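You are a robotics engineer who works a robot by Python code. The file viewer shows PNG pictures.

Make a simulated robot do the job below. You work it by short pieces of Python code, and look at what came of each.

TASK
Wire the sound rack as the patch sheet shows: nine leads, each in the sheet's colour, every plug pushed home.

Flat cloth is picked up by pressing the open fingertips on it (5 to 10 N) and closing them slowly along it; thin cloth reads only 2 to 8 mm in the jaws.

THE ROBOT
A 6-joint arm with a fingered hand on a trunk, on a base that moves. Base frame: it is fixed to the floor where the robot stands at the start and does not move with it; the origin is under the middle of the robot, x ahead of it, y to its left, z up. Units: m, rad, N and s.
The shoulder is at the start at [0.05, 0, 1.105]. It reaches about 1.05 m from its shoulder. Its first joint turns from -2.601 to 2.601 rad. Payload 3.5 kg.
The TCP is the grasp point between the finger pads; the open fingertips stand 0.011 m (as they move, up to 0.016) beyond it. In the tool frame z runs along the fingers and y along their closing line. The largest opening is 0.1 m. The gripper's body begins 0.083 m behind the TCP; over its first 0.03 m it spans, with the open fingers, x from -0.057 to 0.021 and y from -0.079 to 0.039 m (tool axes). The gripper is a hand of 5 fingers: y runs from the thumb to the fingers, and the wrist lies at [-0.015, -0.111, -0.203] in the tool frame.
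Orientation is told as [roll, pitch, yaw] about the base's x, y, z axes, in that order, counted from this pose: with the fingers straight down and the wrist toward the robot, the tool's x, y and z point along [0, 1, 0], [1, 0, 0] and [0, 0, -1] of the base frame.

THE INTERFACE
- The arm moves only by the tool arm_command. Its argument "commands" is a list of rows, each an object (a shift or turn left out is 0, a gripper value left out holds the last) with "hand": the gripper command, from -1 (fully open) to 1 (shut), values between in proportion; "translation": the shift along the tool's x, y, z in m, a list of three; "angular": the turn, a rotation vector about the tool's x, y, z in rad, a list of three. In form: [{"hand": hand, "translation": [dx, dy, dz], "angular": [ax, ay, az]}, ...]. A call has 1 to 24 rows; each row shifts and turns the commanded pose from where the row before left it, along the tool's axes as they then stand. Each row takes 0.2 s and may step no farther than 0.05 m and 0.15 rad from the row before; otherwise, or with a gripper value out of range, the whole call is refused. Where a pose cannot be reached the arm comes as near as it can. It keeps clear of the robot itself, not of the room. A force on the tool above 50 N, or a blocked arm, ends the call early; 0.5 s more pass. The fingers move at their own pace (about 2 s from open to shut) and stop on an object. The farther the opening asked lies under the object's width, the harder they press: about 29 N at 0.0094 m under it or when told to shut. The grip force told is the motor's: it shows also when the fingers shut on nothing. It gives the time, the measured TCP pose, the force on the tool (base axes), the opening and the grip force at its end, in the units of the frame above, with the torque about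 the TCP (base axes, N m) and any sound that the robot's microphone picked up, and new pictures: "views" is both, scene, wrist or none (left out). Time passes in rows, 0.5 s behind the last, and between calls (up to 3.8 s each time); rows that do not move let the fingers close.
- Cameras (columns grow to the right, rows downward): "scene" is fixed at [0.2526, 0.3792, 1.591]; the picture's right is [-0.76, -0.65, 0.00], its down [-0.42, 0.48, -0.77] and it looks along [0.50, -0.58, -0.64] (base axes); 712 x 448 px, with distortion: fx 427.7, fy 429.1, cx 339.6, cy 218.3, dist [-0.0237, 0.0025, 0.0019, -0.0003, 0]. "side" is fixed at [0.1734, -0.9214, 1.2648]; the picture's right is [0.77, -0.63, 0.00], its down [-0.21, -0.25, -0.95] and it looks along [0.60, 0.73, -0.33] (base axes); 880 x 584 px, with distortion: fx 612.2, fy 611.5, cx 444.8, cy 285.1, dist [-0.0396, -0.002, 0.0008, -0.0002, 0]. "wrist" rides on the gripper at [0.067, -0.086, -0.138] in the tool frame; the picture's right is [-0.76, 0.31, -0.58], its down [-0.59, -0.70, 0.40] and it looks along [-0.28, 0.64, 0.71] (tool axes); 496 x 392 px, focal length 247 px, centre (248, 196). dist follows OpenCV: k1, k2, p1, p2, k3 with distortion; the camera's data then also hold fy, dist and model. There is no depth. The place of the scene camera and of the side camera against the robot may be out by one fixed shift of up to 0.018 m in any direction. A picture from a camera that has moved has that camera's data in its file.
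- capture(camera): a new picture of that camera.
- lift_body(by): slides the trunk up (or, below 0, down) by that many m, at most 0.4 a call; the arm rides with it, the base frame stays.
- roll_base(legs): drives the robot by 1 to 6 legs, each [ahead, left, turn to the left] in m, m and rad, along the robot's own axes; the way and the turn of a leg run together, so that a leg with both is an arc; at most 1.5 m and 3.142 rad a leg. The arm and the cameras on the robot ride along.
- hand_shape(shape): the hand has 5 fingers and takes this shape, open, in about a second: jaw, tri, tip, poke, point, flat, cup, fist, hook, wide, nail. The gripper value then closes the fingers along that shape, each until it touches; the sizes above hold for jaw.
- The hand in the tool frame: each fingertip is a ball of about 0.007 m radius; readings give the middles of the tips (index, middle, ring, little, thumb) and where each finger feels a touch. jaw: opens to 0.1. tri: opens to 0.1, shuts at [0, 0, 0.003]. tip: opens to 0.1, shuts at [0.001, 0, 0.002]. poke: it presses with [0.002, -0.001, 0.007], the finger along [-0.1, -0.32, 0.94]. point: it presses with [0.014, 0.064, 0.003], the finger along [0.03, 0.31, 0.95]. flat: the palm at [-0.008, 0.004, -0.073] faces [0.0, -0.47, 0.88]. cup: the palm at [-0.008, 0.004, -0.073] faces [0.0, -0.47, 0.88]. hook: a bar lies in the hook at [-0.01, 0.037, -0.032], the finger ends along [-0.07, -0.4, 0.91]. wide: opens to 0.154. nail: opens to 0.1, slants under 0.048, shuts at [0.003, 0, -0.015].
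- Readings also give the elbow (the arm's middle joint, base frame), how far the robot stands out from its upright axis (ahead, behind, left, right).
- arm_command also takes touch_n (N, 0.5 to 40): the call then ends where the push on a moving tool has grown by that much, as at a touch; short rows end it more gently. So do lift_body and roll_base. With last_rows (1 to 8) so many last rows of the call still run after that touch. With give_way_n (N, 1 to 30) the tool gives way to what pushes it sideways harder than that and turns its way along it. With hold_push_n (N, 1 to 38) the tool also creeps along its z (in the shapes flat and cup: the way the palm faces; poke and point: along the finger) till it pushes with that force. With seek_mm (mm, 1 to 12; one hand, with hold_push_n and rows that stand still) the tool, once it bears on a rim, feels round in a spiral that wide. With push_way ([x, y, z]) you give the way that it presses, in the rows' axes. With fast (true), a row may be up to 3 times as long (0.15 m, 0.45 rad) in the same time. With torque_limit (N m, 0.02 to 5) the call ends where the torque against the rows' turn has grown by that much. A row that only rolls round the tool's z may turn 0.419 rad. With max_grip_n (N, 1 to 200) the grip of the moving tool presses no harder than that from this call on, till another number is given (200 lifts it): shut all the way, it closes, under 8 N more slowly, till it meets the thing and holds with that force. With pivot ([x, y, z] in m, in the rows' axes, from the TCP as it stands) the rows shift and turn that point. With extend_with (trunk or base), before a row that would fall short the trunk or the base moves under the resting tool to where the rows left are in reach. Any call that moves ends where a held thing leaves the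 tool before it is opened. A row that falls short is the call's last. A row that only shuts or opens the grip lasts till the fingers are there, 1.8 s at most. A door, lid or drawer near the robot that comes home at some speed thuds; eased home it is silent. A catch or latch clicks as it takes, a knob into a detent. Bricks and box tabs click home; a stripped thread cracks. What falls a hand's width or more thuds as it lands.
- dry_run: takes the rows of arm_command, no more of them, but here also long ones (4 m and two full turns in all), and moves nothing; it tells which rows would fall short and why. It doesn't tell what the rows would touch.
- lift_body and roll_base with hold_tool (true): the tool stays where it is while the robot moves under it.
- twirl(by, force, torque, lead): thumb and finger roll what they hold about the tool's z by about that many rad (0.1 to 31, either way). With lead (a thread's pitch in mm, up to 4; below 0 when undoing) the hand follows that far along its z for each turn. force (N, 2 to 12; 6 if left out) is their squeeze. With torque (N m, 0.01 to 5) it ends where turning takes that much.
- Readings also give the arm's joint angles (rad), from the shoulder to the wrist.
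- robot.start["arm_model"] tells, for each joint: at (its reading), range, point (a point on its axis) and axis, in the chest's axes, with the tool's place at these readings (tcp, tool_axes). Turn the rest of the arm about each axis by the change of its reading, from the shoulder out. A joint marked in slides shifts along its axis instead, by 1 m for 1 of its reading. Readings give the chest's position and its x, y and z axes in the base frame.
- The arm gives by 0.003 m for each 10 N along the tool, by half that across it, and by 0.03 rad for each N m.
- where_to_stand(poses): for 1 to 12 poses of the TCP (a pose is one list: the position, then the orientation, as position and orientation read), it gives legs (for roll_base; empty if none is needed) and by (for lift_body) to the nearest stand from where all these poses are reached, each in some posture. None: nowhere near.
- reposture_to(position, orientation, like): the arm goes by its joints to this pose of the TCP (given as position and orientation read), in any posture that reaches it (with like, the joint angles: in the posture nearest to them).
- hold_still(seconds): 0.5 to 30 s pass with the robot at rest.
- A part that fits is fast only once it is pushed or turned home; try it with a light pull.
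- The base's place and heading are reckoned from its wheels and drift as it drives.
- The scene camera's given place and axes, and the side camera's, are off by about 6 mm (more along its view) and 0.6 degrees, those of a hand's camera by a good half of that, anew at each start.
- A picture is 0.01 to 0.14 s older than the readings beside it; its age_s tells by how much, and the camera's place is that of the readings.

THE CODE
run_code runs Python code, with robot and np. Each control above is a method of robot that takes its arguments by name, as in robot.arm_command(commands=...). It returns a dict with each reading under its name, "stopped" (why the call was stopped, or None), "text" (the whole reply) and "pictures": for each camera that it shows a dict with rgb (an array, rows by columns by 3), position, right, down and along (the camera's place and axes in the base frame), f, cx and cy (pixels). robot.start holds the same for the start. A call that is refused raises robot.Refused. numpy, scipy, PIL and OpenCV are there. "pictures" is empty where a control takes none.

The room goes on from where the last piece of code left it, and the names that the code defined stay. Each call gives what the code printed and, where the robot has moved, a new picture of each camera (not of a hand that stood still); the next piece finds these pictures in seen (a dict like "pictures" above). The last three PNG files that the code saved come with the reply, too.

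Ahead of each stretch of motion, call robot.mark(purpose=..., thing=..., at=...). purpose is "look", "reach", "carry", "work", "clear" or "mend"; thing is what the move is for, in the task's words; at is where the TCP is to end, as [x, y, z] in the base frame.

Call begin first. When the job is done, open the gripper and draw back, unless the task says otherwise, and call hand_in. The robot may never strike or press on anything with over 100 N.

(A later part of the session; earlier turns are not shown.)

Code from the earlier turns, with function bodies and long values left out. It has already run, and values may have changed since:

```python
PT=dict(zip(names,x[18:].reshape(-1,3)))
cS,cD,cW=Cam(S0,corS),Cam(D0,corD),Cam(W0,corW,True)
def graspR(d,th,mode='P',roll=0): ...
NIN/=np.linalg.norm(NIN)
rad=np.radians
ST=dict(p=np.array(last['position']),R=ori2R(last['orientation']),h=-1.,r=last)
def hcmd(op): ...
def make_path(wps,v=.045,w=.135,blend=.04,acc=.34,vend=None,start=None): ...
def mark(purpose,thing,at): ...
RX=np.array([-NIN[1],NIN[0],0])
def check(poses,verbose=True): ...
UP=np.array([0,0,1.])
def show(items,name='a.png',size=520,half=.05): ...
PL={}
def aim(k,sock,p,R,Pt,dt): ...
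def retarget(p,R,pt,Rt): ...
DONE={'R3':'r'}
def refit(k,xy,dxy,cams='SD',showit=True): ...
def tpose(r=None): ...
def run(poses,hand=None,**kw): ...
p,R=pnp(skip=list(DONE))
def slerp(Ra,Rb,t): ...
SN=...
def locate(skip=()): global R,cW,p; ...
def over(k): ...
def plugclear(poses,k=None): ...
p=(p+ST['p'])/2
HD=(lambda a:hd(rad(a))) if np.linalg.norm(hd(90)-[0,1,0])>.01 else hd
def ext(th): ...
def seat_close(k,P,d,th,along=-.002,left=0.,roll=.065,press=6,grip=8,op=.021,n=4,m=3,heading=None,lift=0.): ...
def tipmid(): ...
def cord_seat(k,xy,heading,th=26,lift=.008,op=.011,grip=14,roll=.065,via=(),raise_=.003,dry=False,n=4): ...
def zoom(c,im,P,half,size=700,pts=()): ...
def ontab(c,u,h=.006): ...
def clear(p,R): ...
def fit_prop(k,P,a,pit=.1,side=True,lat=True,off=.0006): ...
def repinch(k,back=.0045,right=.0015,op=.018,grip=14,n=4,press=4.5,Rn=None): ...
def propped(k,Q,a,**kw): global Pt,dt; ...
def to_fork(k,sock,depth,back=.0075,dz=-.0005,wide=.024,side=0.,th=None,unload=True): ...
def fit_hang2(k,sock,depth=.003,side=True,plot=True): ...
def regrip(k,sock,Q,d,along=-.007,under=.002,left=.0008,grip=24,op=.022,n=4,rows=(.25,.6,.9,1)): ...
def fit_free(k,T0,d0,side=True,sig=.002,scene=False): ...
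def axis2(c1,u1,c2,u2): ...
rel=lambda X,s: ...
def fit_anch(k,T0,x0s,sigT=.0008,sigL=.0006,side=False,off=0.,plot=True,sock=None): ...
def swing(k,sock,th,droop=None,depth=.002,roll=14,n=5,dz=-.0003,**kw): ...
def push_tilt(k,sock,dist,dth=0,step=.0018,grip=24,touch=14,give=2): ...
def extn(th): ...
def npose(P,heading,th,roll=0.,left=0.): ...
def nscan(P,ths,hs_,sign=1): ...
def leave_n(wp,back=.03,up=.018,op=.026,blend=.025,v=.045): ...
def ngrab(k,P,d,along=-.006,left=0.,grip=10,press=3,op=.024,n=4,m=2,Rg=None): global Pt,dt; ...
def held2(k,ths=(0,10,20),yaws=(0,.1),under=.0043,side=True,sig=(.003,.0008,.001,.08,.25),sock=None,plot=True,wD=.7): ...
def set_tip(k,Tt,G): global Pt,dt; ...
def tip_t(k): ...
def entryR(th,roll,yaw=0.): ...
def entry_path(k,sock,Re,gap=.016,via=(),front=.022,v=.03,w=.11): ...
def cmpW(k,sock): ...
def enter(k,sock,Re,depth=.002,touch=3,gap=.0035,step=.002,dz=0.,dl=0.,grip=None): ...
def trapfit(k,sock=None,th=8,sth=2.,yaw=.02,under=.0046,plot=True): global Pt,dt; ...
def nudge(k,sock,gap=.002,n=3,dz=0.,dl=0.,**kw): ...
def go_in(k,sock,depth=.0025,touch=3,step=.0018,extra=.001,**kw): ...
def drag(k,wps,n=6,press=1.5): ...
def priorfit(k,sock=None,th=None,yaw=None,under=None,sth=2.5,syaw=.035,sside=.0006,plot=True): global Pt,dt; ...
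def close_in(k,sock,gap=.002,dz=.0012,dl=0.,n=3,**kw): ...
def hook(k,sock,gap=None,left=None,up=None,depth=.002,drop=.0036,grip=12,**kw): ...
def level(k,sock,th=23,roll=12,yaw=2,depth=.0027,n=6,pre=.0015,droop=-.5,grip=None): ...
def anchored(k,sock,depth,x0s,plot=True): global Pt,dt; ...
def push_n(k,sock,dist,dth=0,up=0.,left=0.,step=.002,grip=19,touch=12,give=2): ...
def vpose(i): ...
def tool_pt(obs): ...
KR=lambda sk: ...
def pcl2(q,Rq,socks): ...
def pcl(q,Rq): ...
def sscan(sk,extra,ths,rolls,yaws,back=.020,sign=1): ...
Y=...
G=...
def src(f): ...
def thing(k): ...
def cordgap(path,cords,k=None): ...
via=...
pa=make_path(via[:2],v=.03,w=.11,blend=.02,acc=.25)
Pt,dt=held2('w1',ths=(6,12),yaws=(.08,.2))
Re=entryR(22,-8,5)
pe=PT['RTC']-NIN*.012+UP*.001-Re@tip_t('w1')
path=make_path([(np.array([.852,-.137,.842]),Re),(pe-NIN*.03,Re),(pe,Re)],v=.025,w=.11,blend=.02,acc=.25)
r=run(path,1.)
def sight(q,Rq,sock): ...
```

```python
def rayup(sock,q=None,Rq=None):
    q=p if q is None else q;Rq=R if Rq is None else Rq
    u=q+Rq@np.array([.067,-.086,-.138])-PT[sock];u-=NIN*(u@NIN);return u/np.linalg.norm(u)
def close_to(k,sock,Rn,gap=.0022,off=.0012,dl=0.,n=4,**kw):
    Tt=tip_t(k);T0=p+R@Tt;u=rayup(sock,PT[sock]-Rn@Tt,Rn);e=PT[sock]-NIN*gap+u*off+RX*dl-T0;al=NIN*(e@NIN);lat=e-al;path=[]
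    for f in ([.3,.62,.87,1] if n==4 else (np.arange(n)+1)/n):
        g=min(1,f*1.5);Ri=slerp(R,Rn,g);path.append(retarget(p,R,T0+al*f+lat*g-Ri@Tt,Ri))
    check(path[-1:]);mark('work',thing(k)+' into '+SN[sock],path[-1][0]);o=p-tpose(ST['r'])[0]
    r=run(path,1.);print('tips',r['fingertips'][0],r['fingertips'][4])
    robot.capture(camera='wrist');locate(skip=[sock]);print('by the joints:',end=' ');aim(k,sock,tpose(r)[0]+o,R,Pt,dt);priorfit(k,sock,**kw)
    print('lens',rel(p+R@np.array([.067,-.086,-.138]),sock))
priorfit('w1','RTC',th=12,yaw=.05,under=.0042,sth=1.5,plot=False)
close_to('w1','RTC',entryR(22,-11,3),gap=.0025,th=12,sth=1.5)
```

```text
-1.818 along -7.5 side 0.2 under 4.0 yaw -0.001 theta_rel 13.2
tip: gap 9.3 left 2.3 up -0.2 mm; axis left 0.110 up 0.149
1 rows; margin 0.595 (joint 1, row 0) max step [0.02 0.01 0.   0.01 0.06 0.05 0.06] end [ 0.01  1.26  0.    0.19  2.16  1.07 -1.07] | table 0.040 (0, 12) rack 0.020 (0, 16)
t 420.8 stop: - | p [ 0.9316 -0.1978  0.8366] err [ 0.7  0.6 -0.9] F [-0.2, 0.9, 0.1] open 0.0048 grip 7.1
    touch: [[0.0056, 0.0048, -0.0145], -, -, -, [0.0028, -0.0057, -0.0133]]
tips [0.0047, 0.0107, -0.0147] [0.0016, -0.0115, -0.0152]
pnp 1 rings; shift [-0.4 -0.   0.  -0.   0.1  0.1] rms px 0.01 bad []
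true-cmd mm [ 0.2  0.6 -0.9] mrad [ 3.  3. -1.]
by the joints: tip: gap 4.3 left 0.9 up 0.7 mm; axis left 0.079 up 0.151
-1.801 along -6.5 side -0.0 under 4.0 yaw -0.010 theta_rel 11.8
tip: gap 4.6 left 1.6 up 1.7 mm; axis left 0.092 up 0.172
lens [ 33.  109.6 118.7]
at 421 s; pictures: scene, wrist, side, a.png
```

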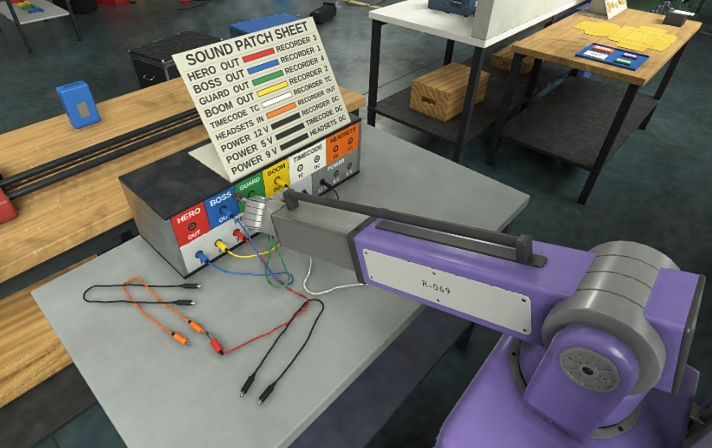

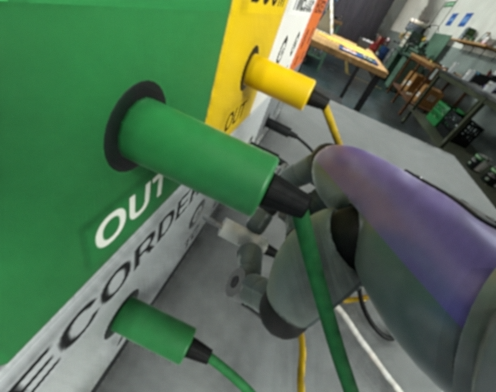

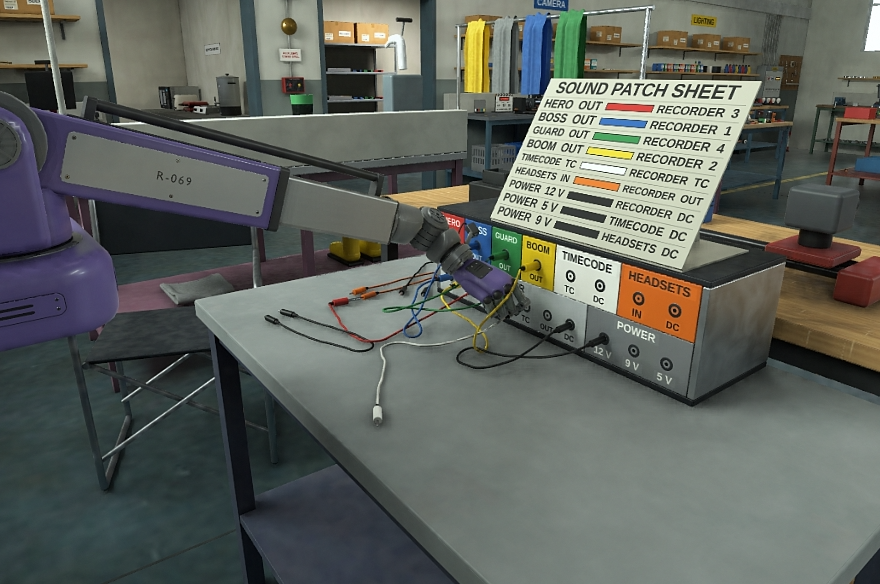

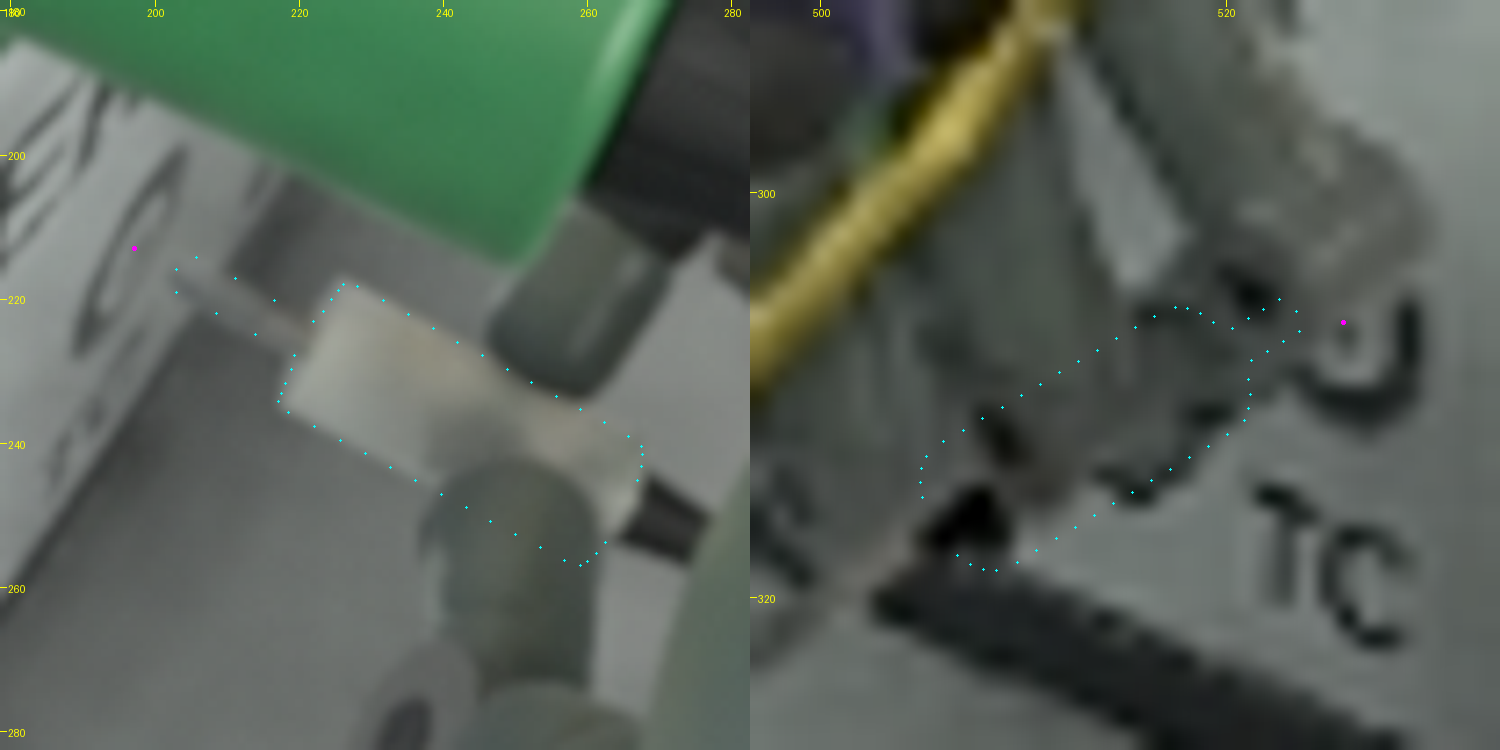

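```python
def hook2(k,sock,gap=None,cross=None,along=None,depth=.002,past=.0022,start=.0015,grip=12,**kw):
    """the pin starts `start` short of the hole on the camera's line of sight and ends `past` beyond it"""
    u=rayup(sock);v=np.cross(u,NIN);v*=np.sign(v@RX);e=p+R@tip_t(k)-PT[sock]
    gap=-e@NIN if gap is None else gap;cross=e@v if cross is None else cross;along=e@u if along is None else along
    print('gap %.1f cross %.1f along %.1f'%(gap*1e3,cross*1e3,along*1e3))
    s0=max(start,min(along,.0025));p0=ST['p']-v*cross+u*(s0-along)
    path=[(p0+NIN*(gap+depth*a)-u*(s0+past)*b,ST['R']) for a,b in((0,0),(.4,.3),(.75,.65),(1,1))]
    if gap>.003: path=[((ST['p']+path[0][0])/2,ST['R'])]+path
    mark('work',thing(k)+' into '+SN[sock],path[-1][0]);off=p-tpose(ST['r'])[0]
    r=run(path,1.,max_grip_n=grip);print('tips',r['fingertips'][0],r['fingertips'][4],r['wrist_torque'])
    robot.capture(camera='wrist');locate(skip=[sock]);print('by the joints:',end=' ');aim(k,sock,tpose(r)[0]+off,R,Pt,dt);priorfit(k,sock,**kw)
hook2('w1','RTC',past=.0015,depth=.0025)
```

```text
gap 4.6 cross 0.0 along 2.3
t 422.2 stop: - | p [ 0.9378 -0.2007  0.8336] err [-0.2  0.6 -1.2] F [-1.8, 0.6, 0.4] open 0.0045 grip 5.3
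    touch: [[0.0038, 0.0052, -0.0135], -, -, -, [0.0014, -0.0062, -0.0128]]
tips [0.0051, 0.0091, -0.0148] [0.0016, -0.0115, -0.0152] [0.0, 0.0, 0.0]
no rings
true-cmd mm [-0.2  0.6 -1.2] mrad [ 3.  3. -1.]
by the joints: tip: gap -1.7 left -1.0 up -1.3 mm; axis left 0.092 up 0.172
-1.806 along -6.0 side 0.2 under 3.6 yaw -0.018 theta_rel 11.2
tip: gap -1.7 left -0.1 up -0.8 mm; axis left 0.102 up 0.180
at 422 s; pictures: scene, wrist, side, a.png
```

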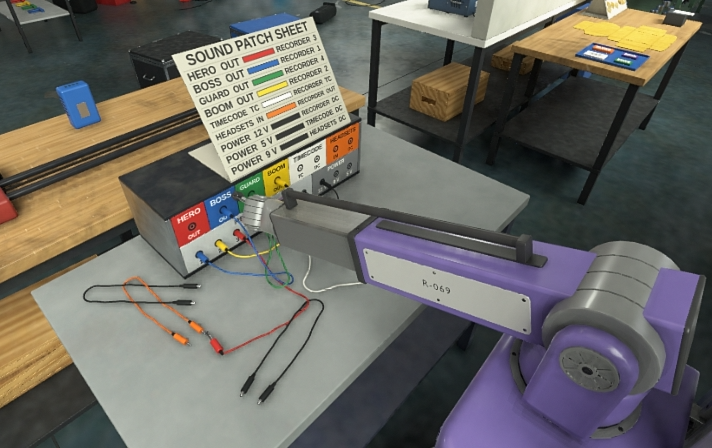

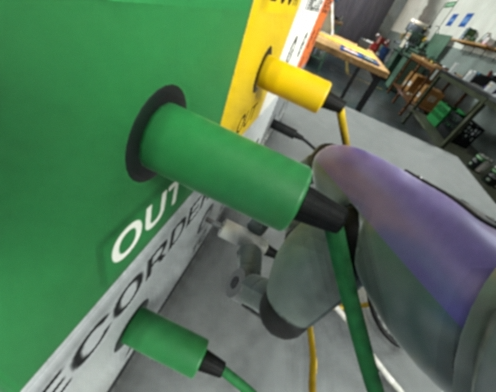

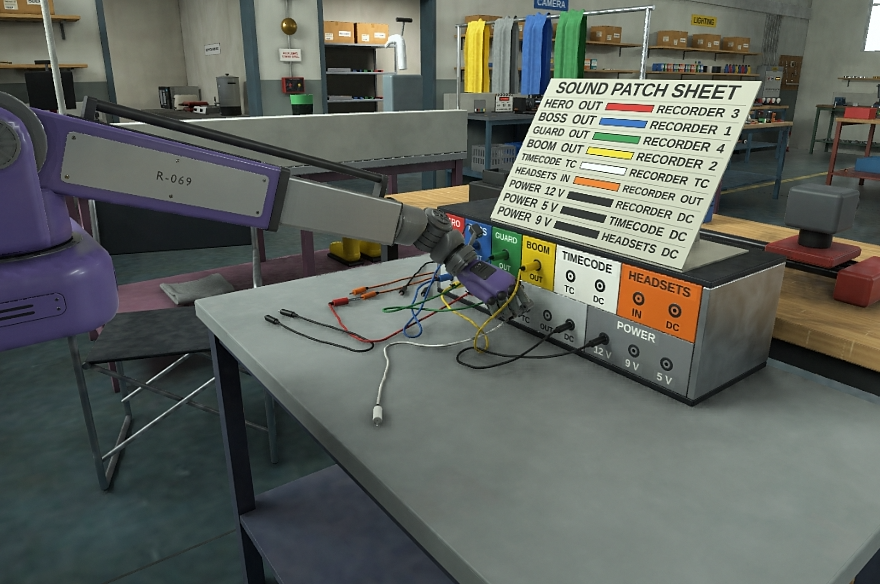

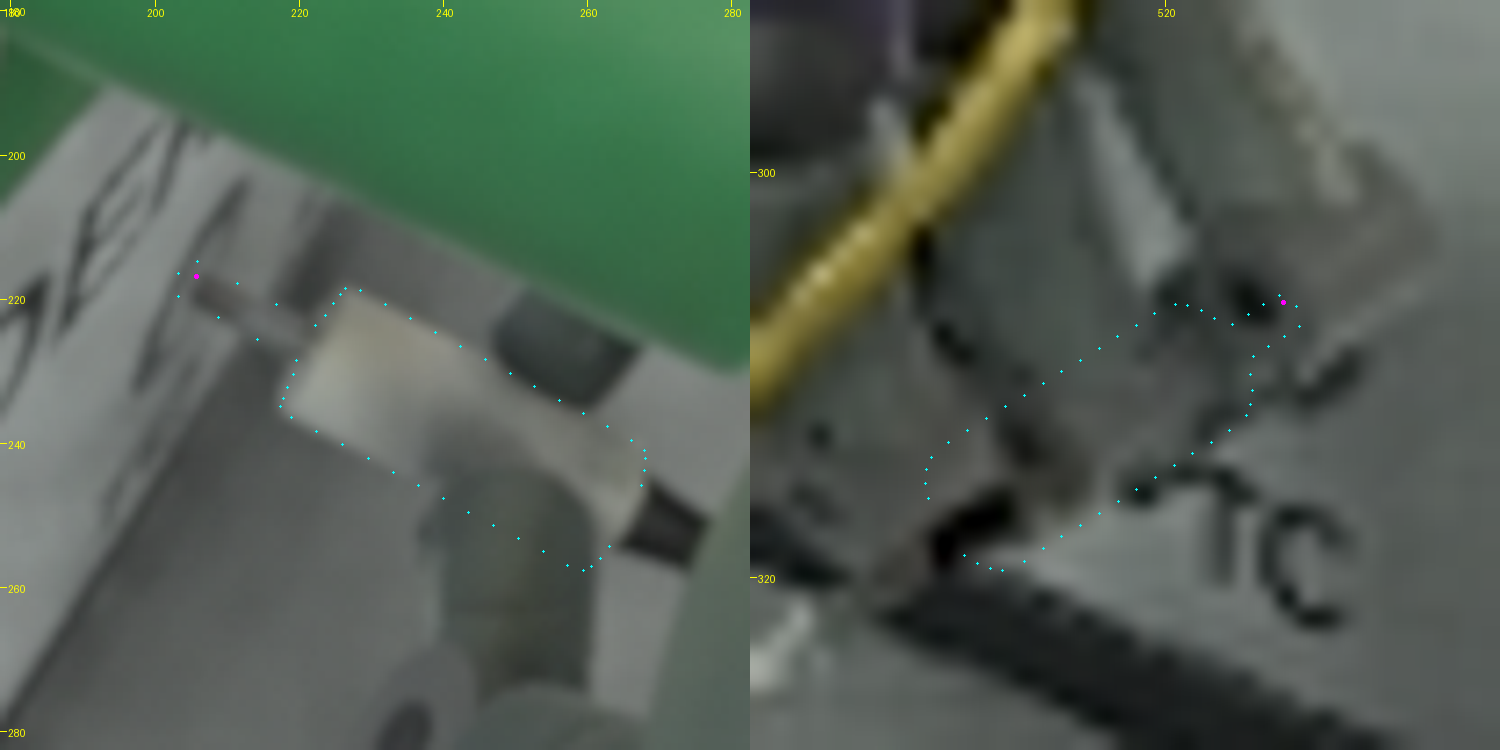

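```python
Q,d=anchored('w1','RTC',.0015,[(.1,.18),(.05,.1),(.15,.25)])
tp=np.array(ST['r']['fingertips'])@R.T+p;print(rel(tp[0],'RTC'),rel(tp[4],'RTC'),rel(p+R@tipmid(),'RTC'))
```

```text
-1.81 [-0.      0.0004 -0.0002  0.1227  0.2032]
-1.81 [ 0.      0.0004 -0.0003  0.1221  0.2026]
-1.81 [ 0.      0.0004 -0.0003  0.1217  0.2025]
droop 11.4; pinch along -5.9 above axis 3.7 mm; theta_rel 10.1 [ 0.0085 -0.001  -0.0103] [ 0.9841 -0.0316  0.1746]
tip: gap -1.5 left 0.4 up -0.3 mm; axis left 0.118 up 0.197
[ 31.6 -12.7  -1.3] [36.   7.1 -6.1] [33.8 -2.8 -3.7]
at 422 s; pictures: a.png
```

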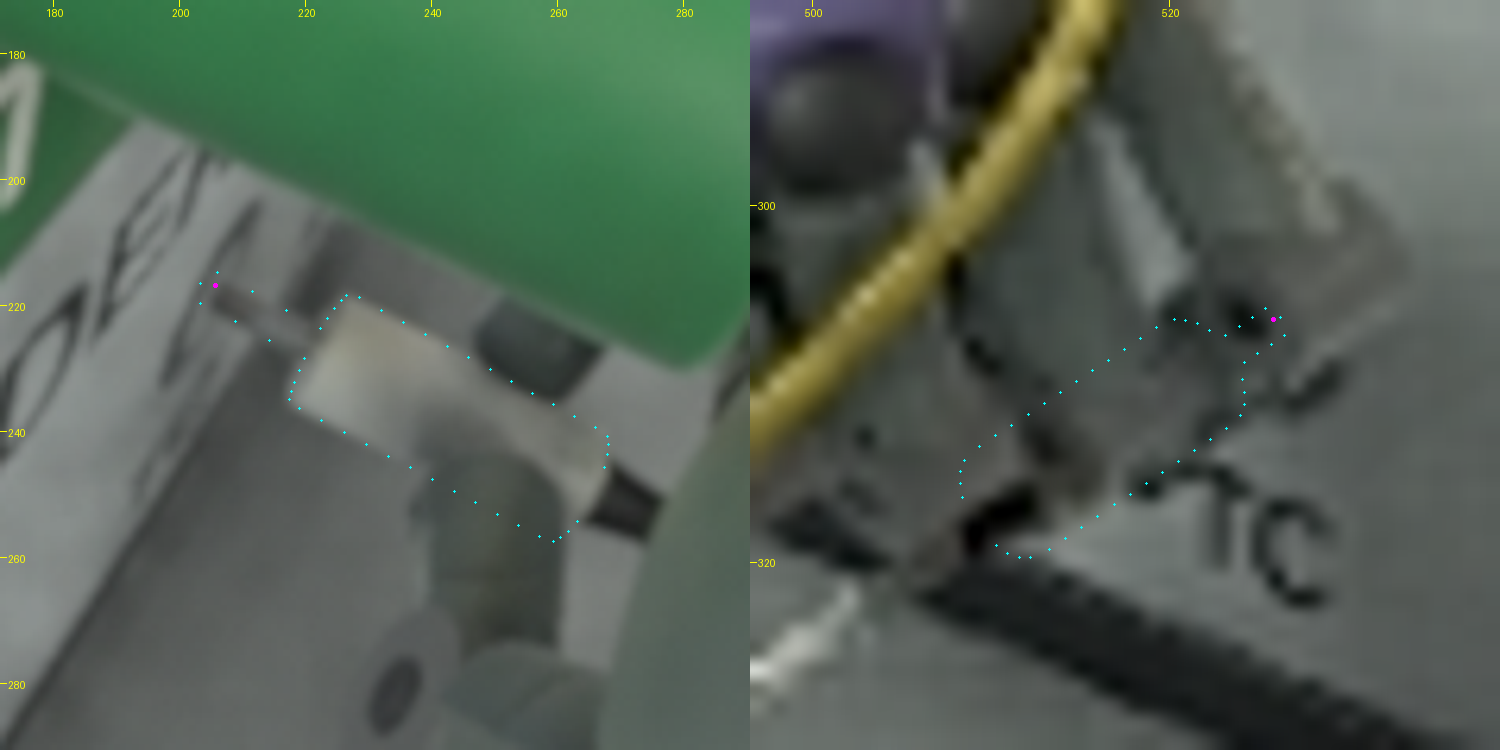

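```python
Q,d=level('w1','RTC',th=23,roll=-11,yaw=1,depth=.004,pre=.001,grip=13)
```

```text
6 rows; margin 0.595 (joint 1, row 0) max step [0.   0.   0.   0.   0.   0.01 0.01] end [ 0.    1.27  0.    0.2   2.15  1.09 -1.04] | table 0.038 (0, 12) rack 0.010 (5, 16)
gap to seated plugs 0.006, pin to rack 9.000
t 423.8 stop: - | p [ 0.939  -0.1972  0.8424] err [-0.8  0.4  0. ] F [-2.2, 0.6, -0.6] open 0.0037 grip 8.7
    touch: [[0.0034, 0.0051, -0.013], -, -, -, [0.0023, -0.0066, -0.0131]]
tips [0.0051, 0.0091, -0.0148] [0.0016, -0.0115, -0.0152] [-0.01, -0.04, -0.02]
no rings
true-cmd mm [-0.8  0.4  0. ] mrad [ 2. -4.  1.]
lens [ 25.4 110.7 124.3]
-1.905 [-0.0004 -0.0001  0.0002  0.0122 -0.0225]
-1.905 [-0.0004 -0.0001  0.0002  0.0143 -0.0205]
-1.93 [-0.0008  0.0001  0.0001  0.016  -0.0537]
droop -3.1; pinch along -6.8 above axis 3.2 mm; theta_rel 26.4 [ 0.0081 -0.0006 -0.0091] [ 0.8955 -0.0079  0.445 ]
tip: gap -3.2 left 0.1 up 0.1 mm; axis left 0.016 up -0.054
at 424 s; pictures: scene, wrist, side, a.png
```

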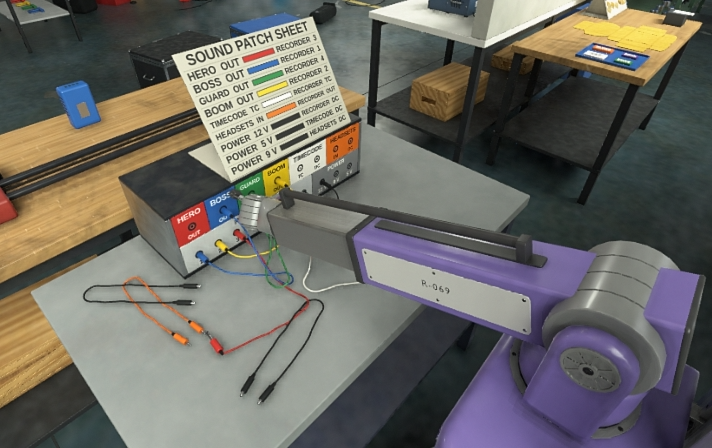

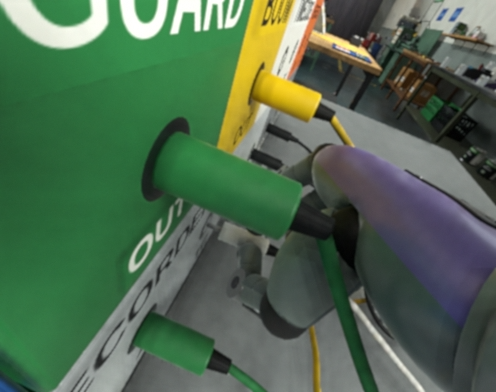

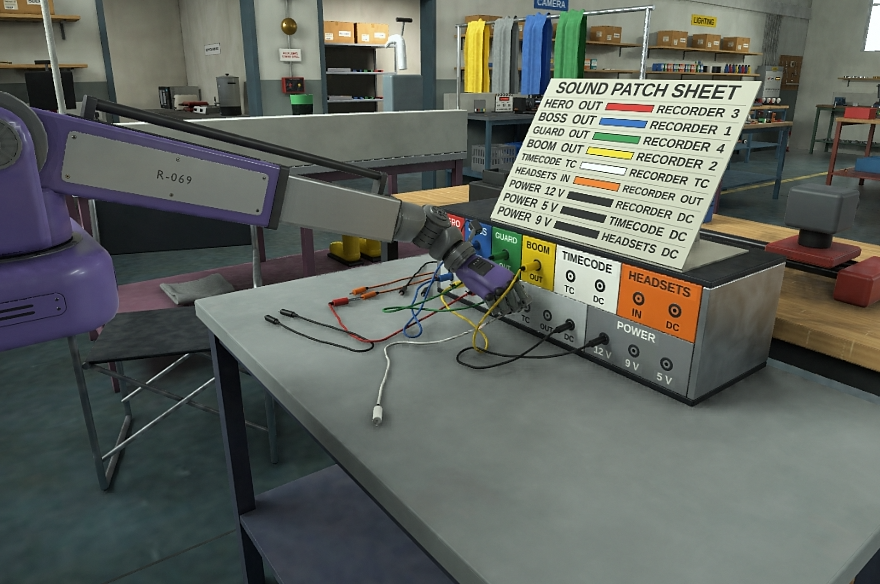

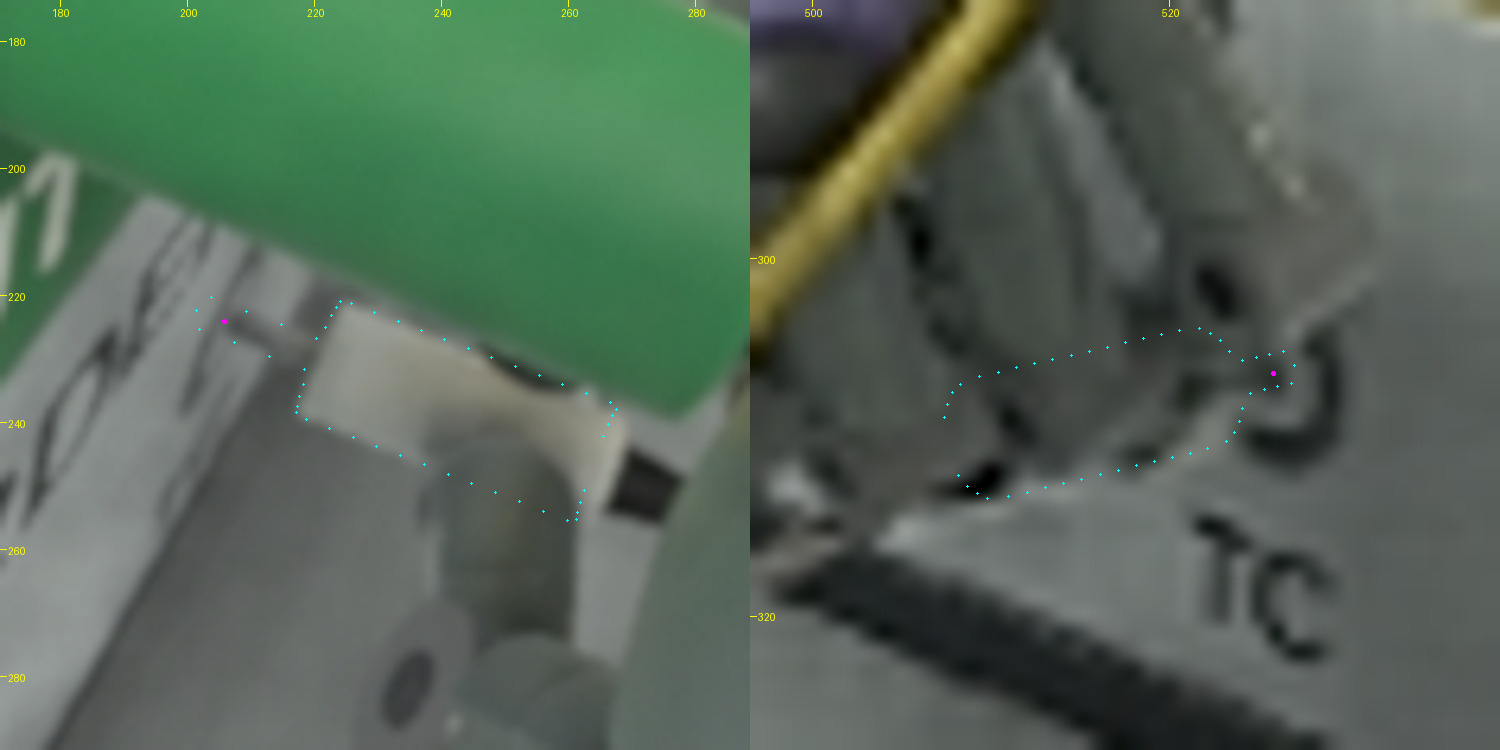

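```python
r=push_n('w1','RTC',.013,dth=3.5,up=0.,touch=10,grip=19)
```

```text
1 rows; margin 0.597 (joint 1, row 0) max step [0.   0.01 0.   0.01 0.03 0.03 0.06] end [ 0.    1.26  0.    0.21  2.12  1.05 -0.97] | table 0.044 (0, 12) rack 0.005 (0, 16)
t 425.8 stop: stopped in row 7: the force on the tool changed by as much as was asked; th | p [ 0.9488 -0.197   0.8422] err [-4.6  1.2 -0.3] F [-2.8, 1.6, -0.6] open 0.0026 grip 18.9
    touch: [[0.0015, 0.0047, -0.0108], -, -, -, [0.0013, -0.0056, -0.0096]]
tips [0.0048, 0.0071, -0.0159] [0.0015, -0.0107, -0.0151] [-0.03, -0.03, 0.0]
pnp 1 rings; shift [ 0.2 -0.1  0.6 -0.1 -0.  -0.1] rms px 0.01 bad []
true-cmd mm [ 0.2 -0.1  0.6] mrad [-0.  0.  0.]
fingertip back/left/up from the socket [22.8 -6.4  8.3]
fingertip back/left/up from the socket [25.5 10.6  2.7]
lens [ 21.9 111.5 124.7] theta 26.4
at 427 s; pictures: scene, wrist, side, a.png
```

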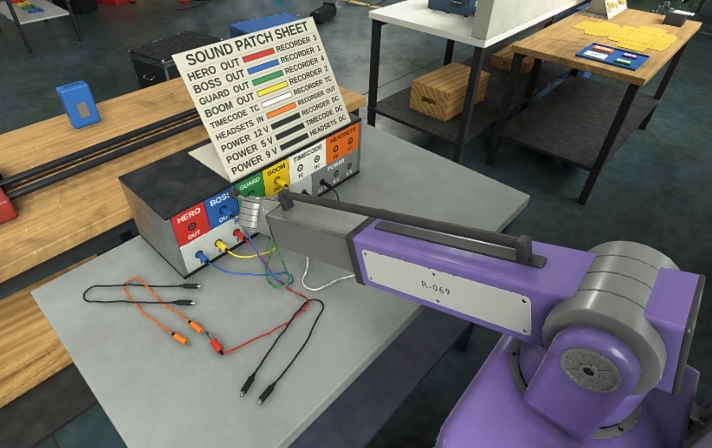

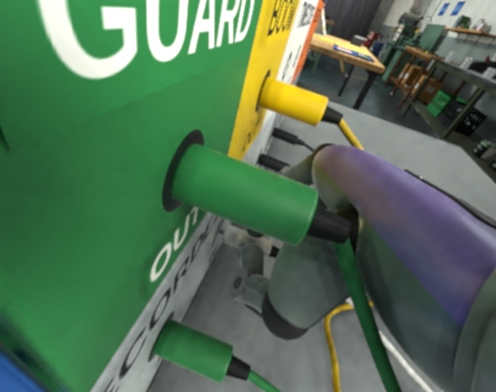

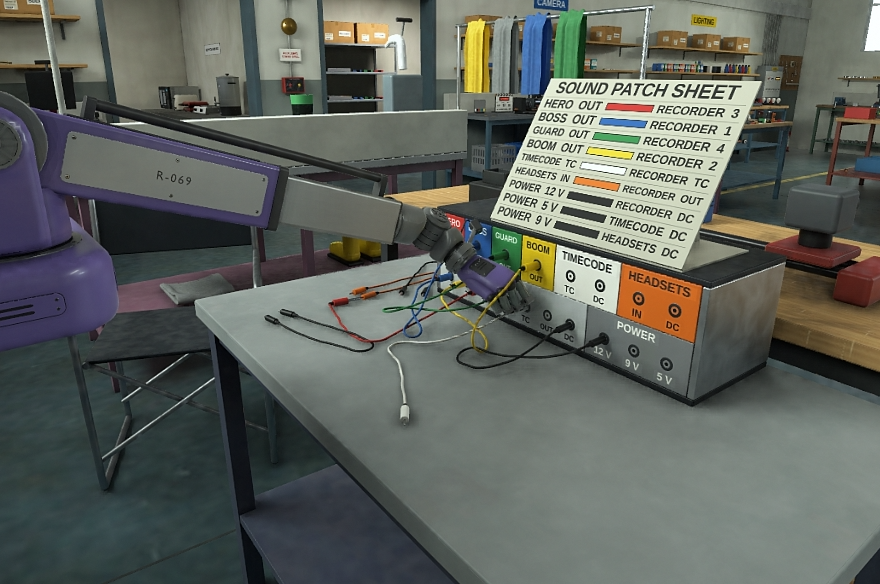

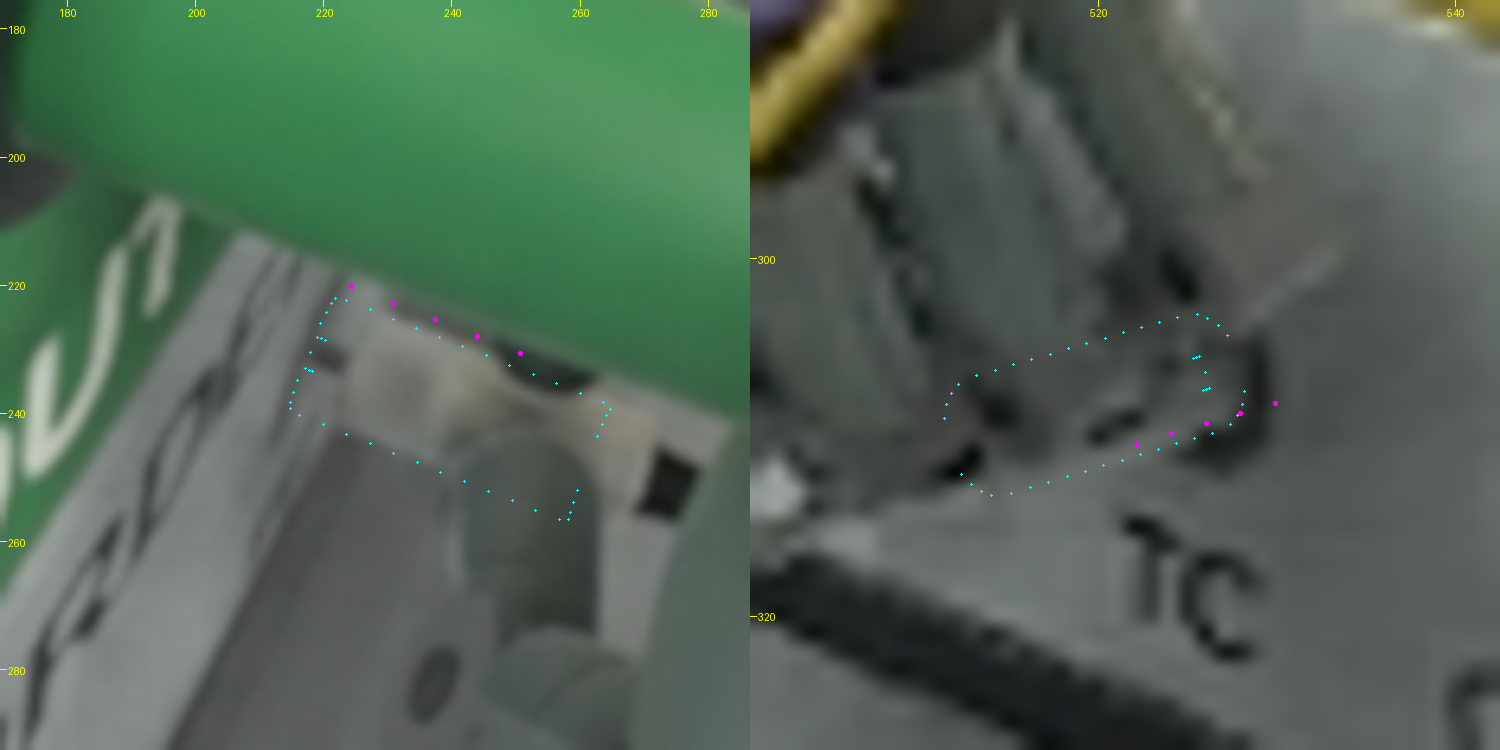

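```python
r=push_n('w1','RTC',.012,dth=.3,grip=24,touch=17);print(r['text'][-300:])
```

```text
1 rows; margin 0.587 (joint 3, row 0) max step [0.   0.   0.   0.01 0.   0.   0.  ] end [ 0.    1.26  0.    0.21  2.12  1.06 -0.97] | table 0.044 (0, 12) rack -0.002 (0, 16)
t 428.8 stop: - | p [ 0.9562 -0.1983  0.8435] err [-4.6 -0.7  1.3] F [-15.8, 3.5, -0.6] open 0.0017 grip 23.6
    touch: [[0.001, 0.0062, -0.0099], -, -, -, [-0.0005, -0.0045, -0.0109]]
    heard: snap
tips [0.0046, 0.0078, -0.0159] [0.0006, -0.0099, -0.0153] [-0.01, -0.19, -0.01]
no rings
true-cmd mm [-4.6 -0.7  1.3] mrad [-3.  3. -2.]
fingertip back/left/up from the socket [15.7 -7.9  9. ]
fingertip back/left/up from the socket [19.1  9.   3.2]
lens [ 14.7 111.1 125. ] theta 26.5
e tool's z of: [1.396, -1.222]
trunk travel left (down, up): [-0.697, 0.013]
robot x, y, heading: [0.1493, -0.0519, 0.003]
stands out: [0.821, 0.346, 0.31, 0.31]
chest position: [0.1491, -0.0517, 1.2018]
chest axes: [[1.0, 0.0024, 0.0004], [-0.0024, 1.0, -0.0009], [-0.0004, 0.0009, 1.0]]
heard: snap
at 429 s; pictures: scene, wrist, side, a.png
```

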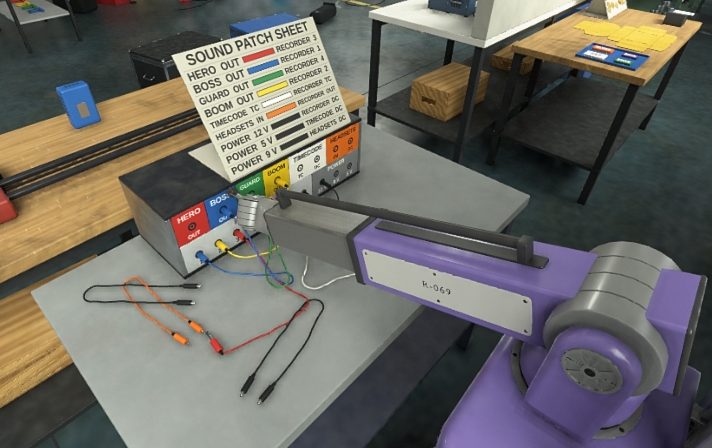

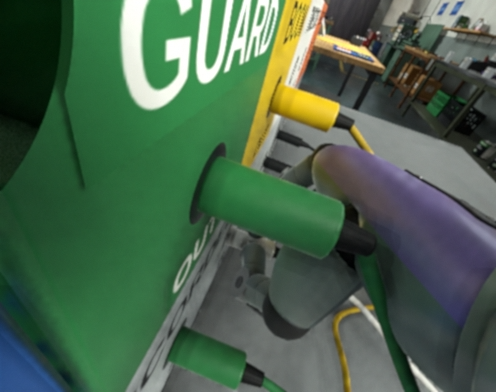

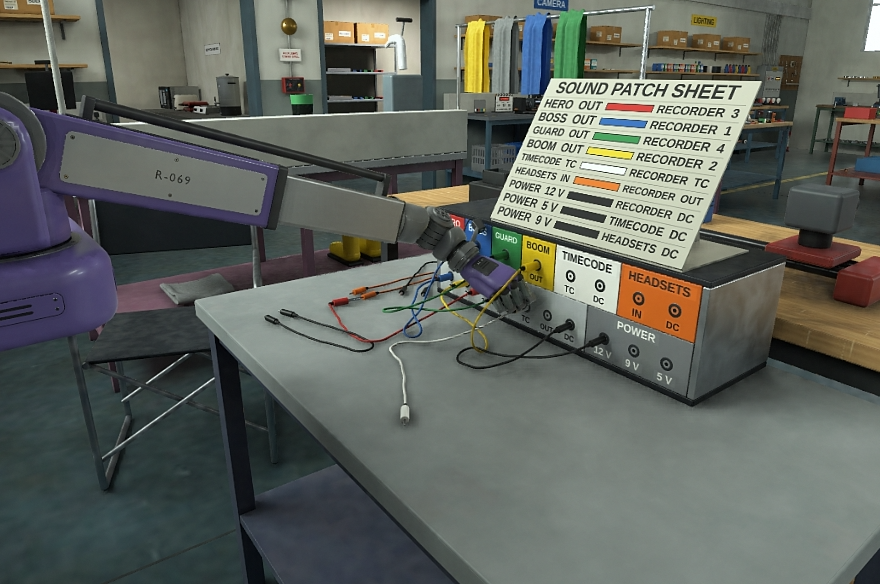

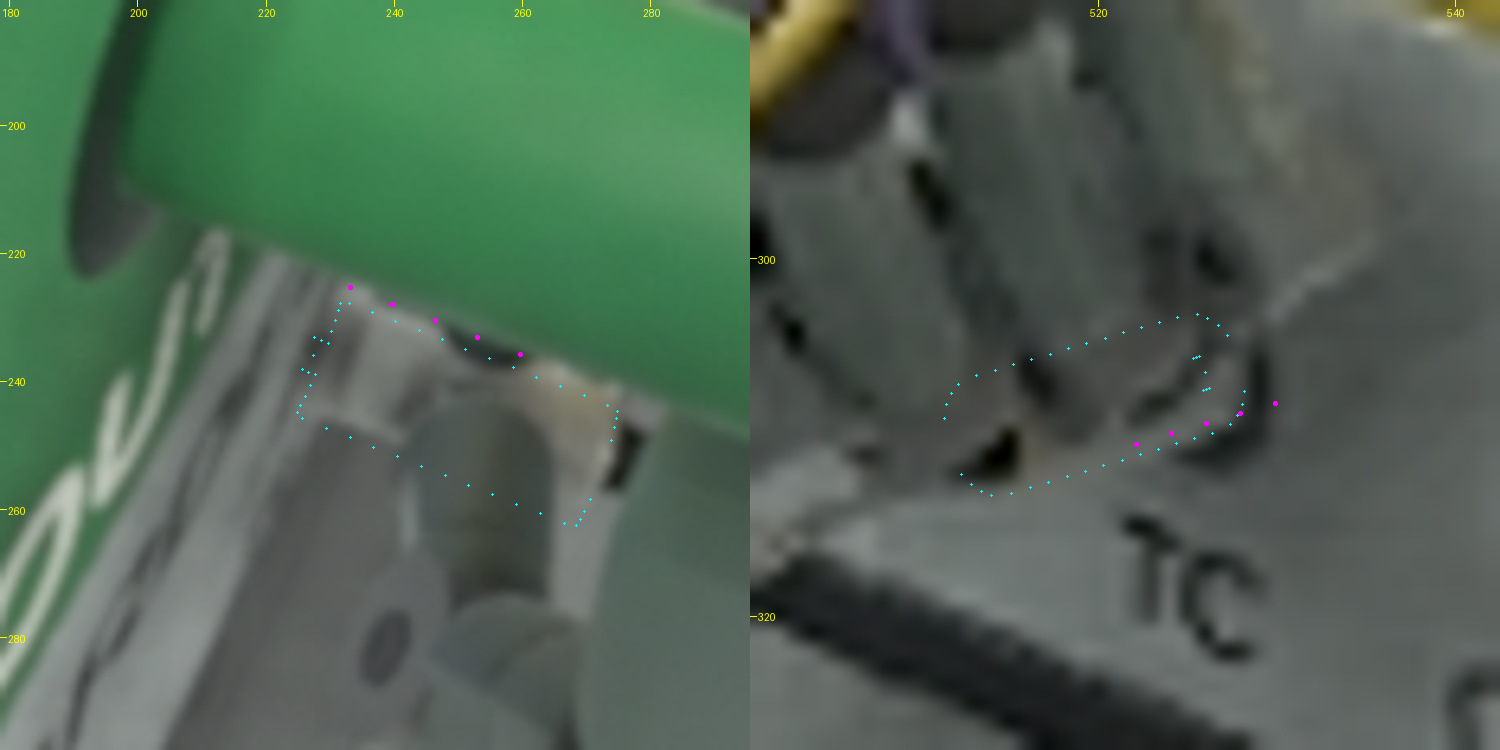

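```python
DONE['RTC']='w'
q=ontab(cD,(404.5,413));q2=ontab(cD,(403,398));print(q,q2)
it=refit('w2',q[:2],(q-q2)[:2],cams='D');show(it,size=700,half=.06)
P,d=PL['w2'];print(np.degrees(np.arctan2(d[1],d[0])))
nscan(P-d*.0065,[8,12,16,20],[-92,-98,-104,-110,-116])
```

```text
[ 0.6086 -0.3012  0.8063] [ 0.6324 -0.2646  0.8063]
w2 [ 0.6075 -0.3024  0.8067] [-0.5943 -0.8043  0.    ]
-126.4607900797994
                   -92               -98              -104              -110              -116
  8     0.04/4  195 164  -0.01/4  191 163  -0.06/4  188 164  -0.11/4  186 167  -0.17/4  186 172
 12     0.08/4  195 161   0.03/4  189 158  -0.02/4  185 157  -0.07/4  182 159  -0.12/4  181 162
 16     0.12/4  195 159   0.08/4  188 154   0.03/4  183 151  -0.03/4  179 151  -0.08/4  176 152
 20     0.17/4  195 157   0.12/4  187 150   0.07/4  180 145   0.02/4  175 143  -0.04/4  171 143
at 429 s; pictures: a.png
```

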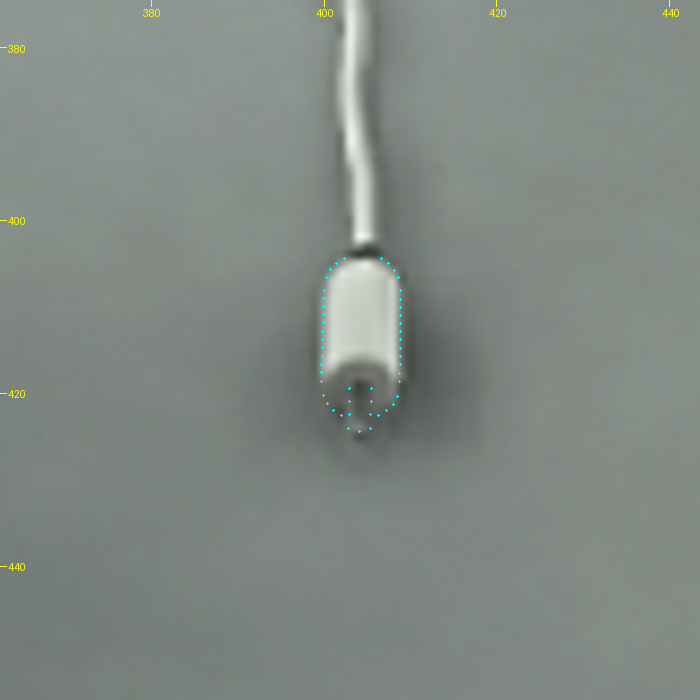

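```python
pg,Rg=npose(P-d*.0065,-97,13.5);hov=pg+[0,0,.012]
wp=[(np.array([.865,-.172,.895]),entryR(24,-8,0)),(np.array([.76,-.21,.90]),graspR(HD(-35),rad(20))),(hov+[.008,.006,.035],Rg),(hov,Rg)]
path=leave_n(wp,op=.024)
cordgap(path[2:12],dict(Y=Y,G=G))
h=hcmd(.024)
mark('clear','white lead, first plug',path[5][0])
r=run(path[:3],[1.,h,h],max_grip_n=16)
print(r['fingertips'][0],r['fingertips'][4])
if not r['stopped']:
    mark('reach',thing('w2'),hov);n=len(path)-3
    r=run(path[3:],[h]*6+[hcmd(.031)]*(n-6));ST['h']=hcmd(.031)
    P,d=over('w2')
```

```text
19 rows; margin 0.057 (joint 4, row 17) max step [0.05 0.03 0.   0.03 0.05 0.09 0.08] end [ 0.36  1.23  0.    0.12  2.8   1.82 -0.14] | table 0.016 (18, 12) rack 0.013 (0, 16)
gap to seated plugs 0.064, pin to rack 9.000
[ 0.955 -0.198  0.844]  Y   -3 s11 t[ 2. -7. -5.]  G    3 s20 t[ 15. -21.  21.]
[ 0.946 -0.198  0.849]  Y   -7 s 5 t[-3.  3. -4.]  G   12 s15 t[ 14. -25.  -2.]
[ 0.927 -0.196  0.86 ]  Y    2 s 8 t[ -1.  -6. -10.]  G   11 s14 t[ 12. -27.   0.]
[ 0.9   -0.186  0.876]  Y   -1 s 2 t[ 2. -5. -8.]  G   18 s13 t[ 14. -26.  12.]
[ 0.866 -0.175  0.893]  Y   10 s 0 t[ 0. 10. 18.]  G   30 s12 t[ 16. -37.  17.]
[ 0.841 -0.181  0.896]  Y   23 s 0 t[ 6. -1. 33.]  G   47 s12 t[ 15. -52.  27.]
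[ 0.817 -0.189  0.897]  Y   36 s 1 t[15.  5. 43.]  G   65 s12 t[  8. -70.  34.]
[ 0.794 -0.198  0.898]  Y   48 s 1 t[ 15. -10.  55.]  G   83 s12 t[  1. -88.  39.]
[ 0.77  -0.206  0.899]  Y   61 s12 t[25. -8. 70.]  G  101 s12 t[ -17. -105.   43.]
[ 0.75  -0.216  0.896]  Y   68 s12 t[ 30. -32.  68.]  G  117 s12 t[ -34. -119.   39.]
t 429.8 stop: - | p [ 0.9556 -0.1982  0.8438] err [0.4 0.1 0.3] F [0.5, -0.1, 0.5] open 0.0125 grip 0.1
[0.0027, 0.013, -0.0147] [0.0, -0.0138, -0.0147]
t 434.2 stop: - | p [ 0.6105 -0.2976  0.8067] err [-0.3 -0.2  1.2] F [0.5, -1.1, 0.3] open 0.0302 grip 0.0
no rings
true-cmd mm [-0.3 -0.2  1.2] mrad [-0.  1.  7.]
planned plug from pinch along/left/up mm [  6.2   0.1 -15.5] turn 0.0
seen plug from pinch along/left/up mm [  6.2   1.1 -15.5] turn -0.02
at 434 s; pictures: scene, wrist, side, a.png
```

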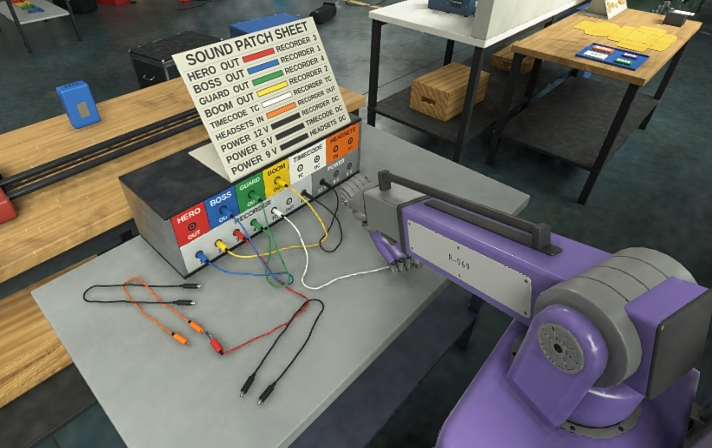

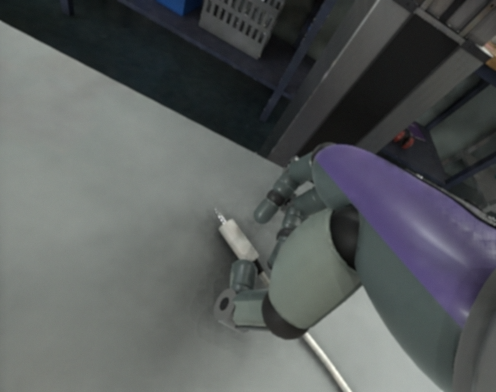

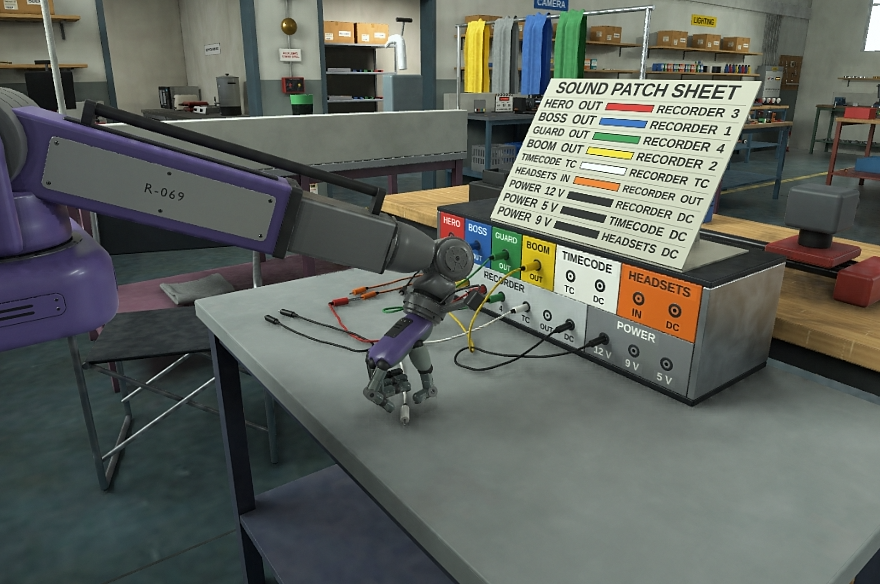

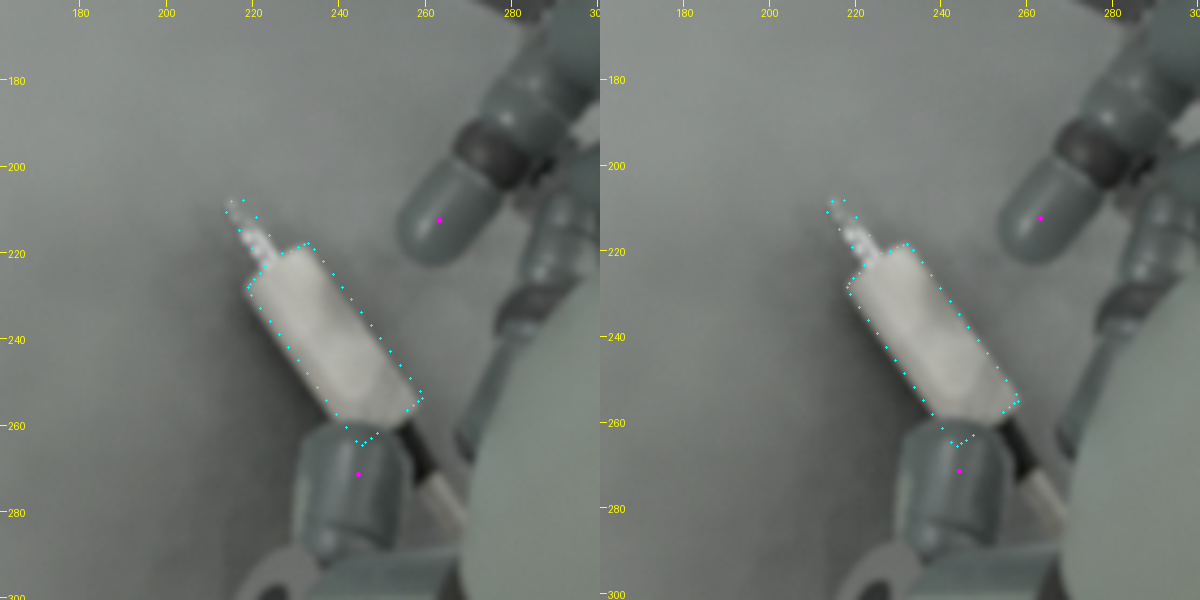

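```python
ngrab('w2',P,d,along=-.005,grip=16,op=.031,n=6)
```

```text
t 436.7 stop: - | p [ 0.6092 -0.2991  0.7925] err [-1.6  0.2 -1. ] F [0.7, -0.1, 2.2] open 0.0063 grip 6.9
    mean force: [0.06, 0.12, 3.11]
    touch: [[0.0043, 0.0049, -0.0151], -, -, -, [0.0024, -0.0055, -0.0148]]
tips [0.0046, 0.0082, -0.0156] [0.0029, -0.0113, -0.0162]
no rings
true-cmd mm [-1.6  0.2 -1. ] mrad [ 0. -0.  0.]
in hand [ 0.0087 -0.0007 -0.0125] [0.9647 0.1245 0.2321] under the tips by 2.1 mm
tips along from centre [-0.0036, -0.0078] heights [0.0085 0.0086]
at 437 s; pictures: scene, wrist, side, a.png
```

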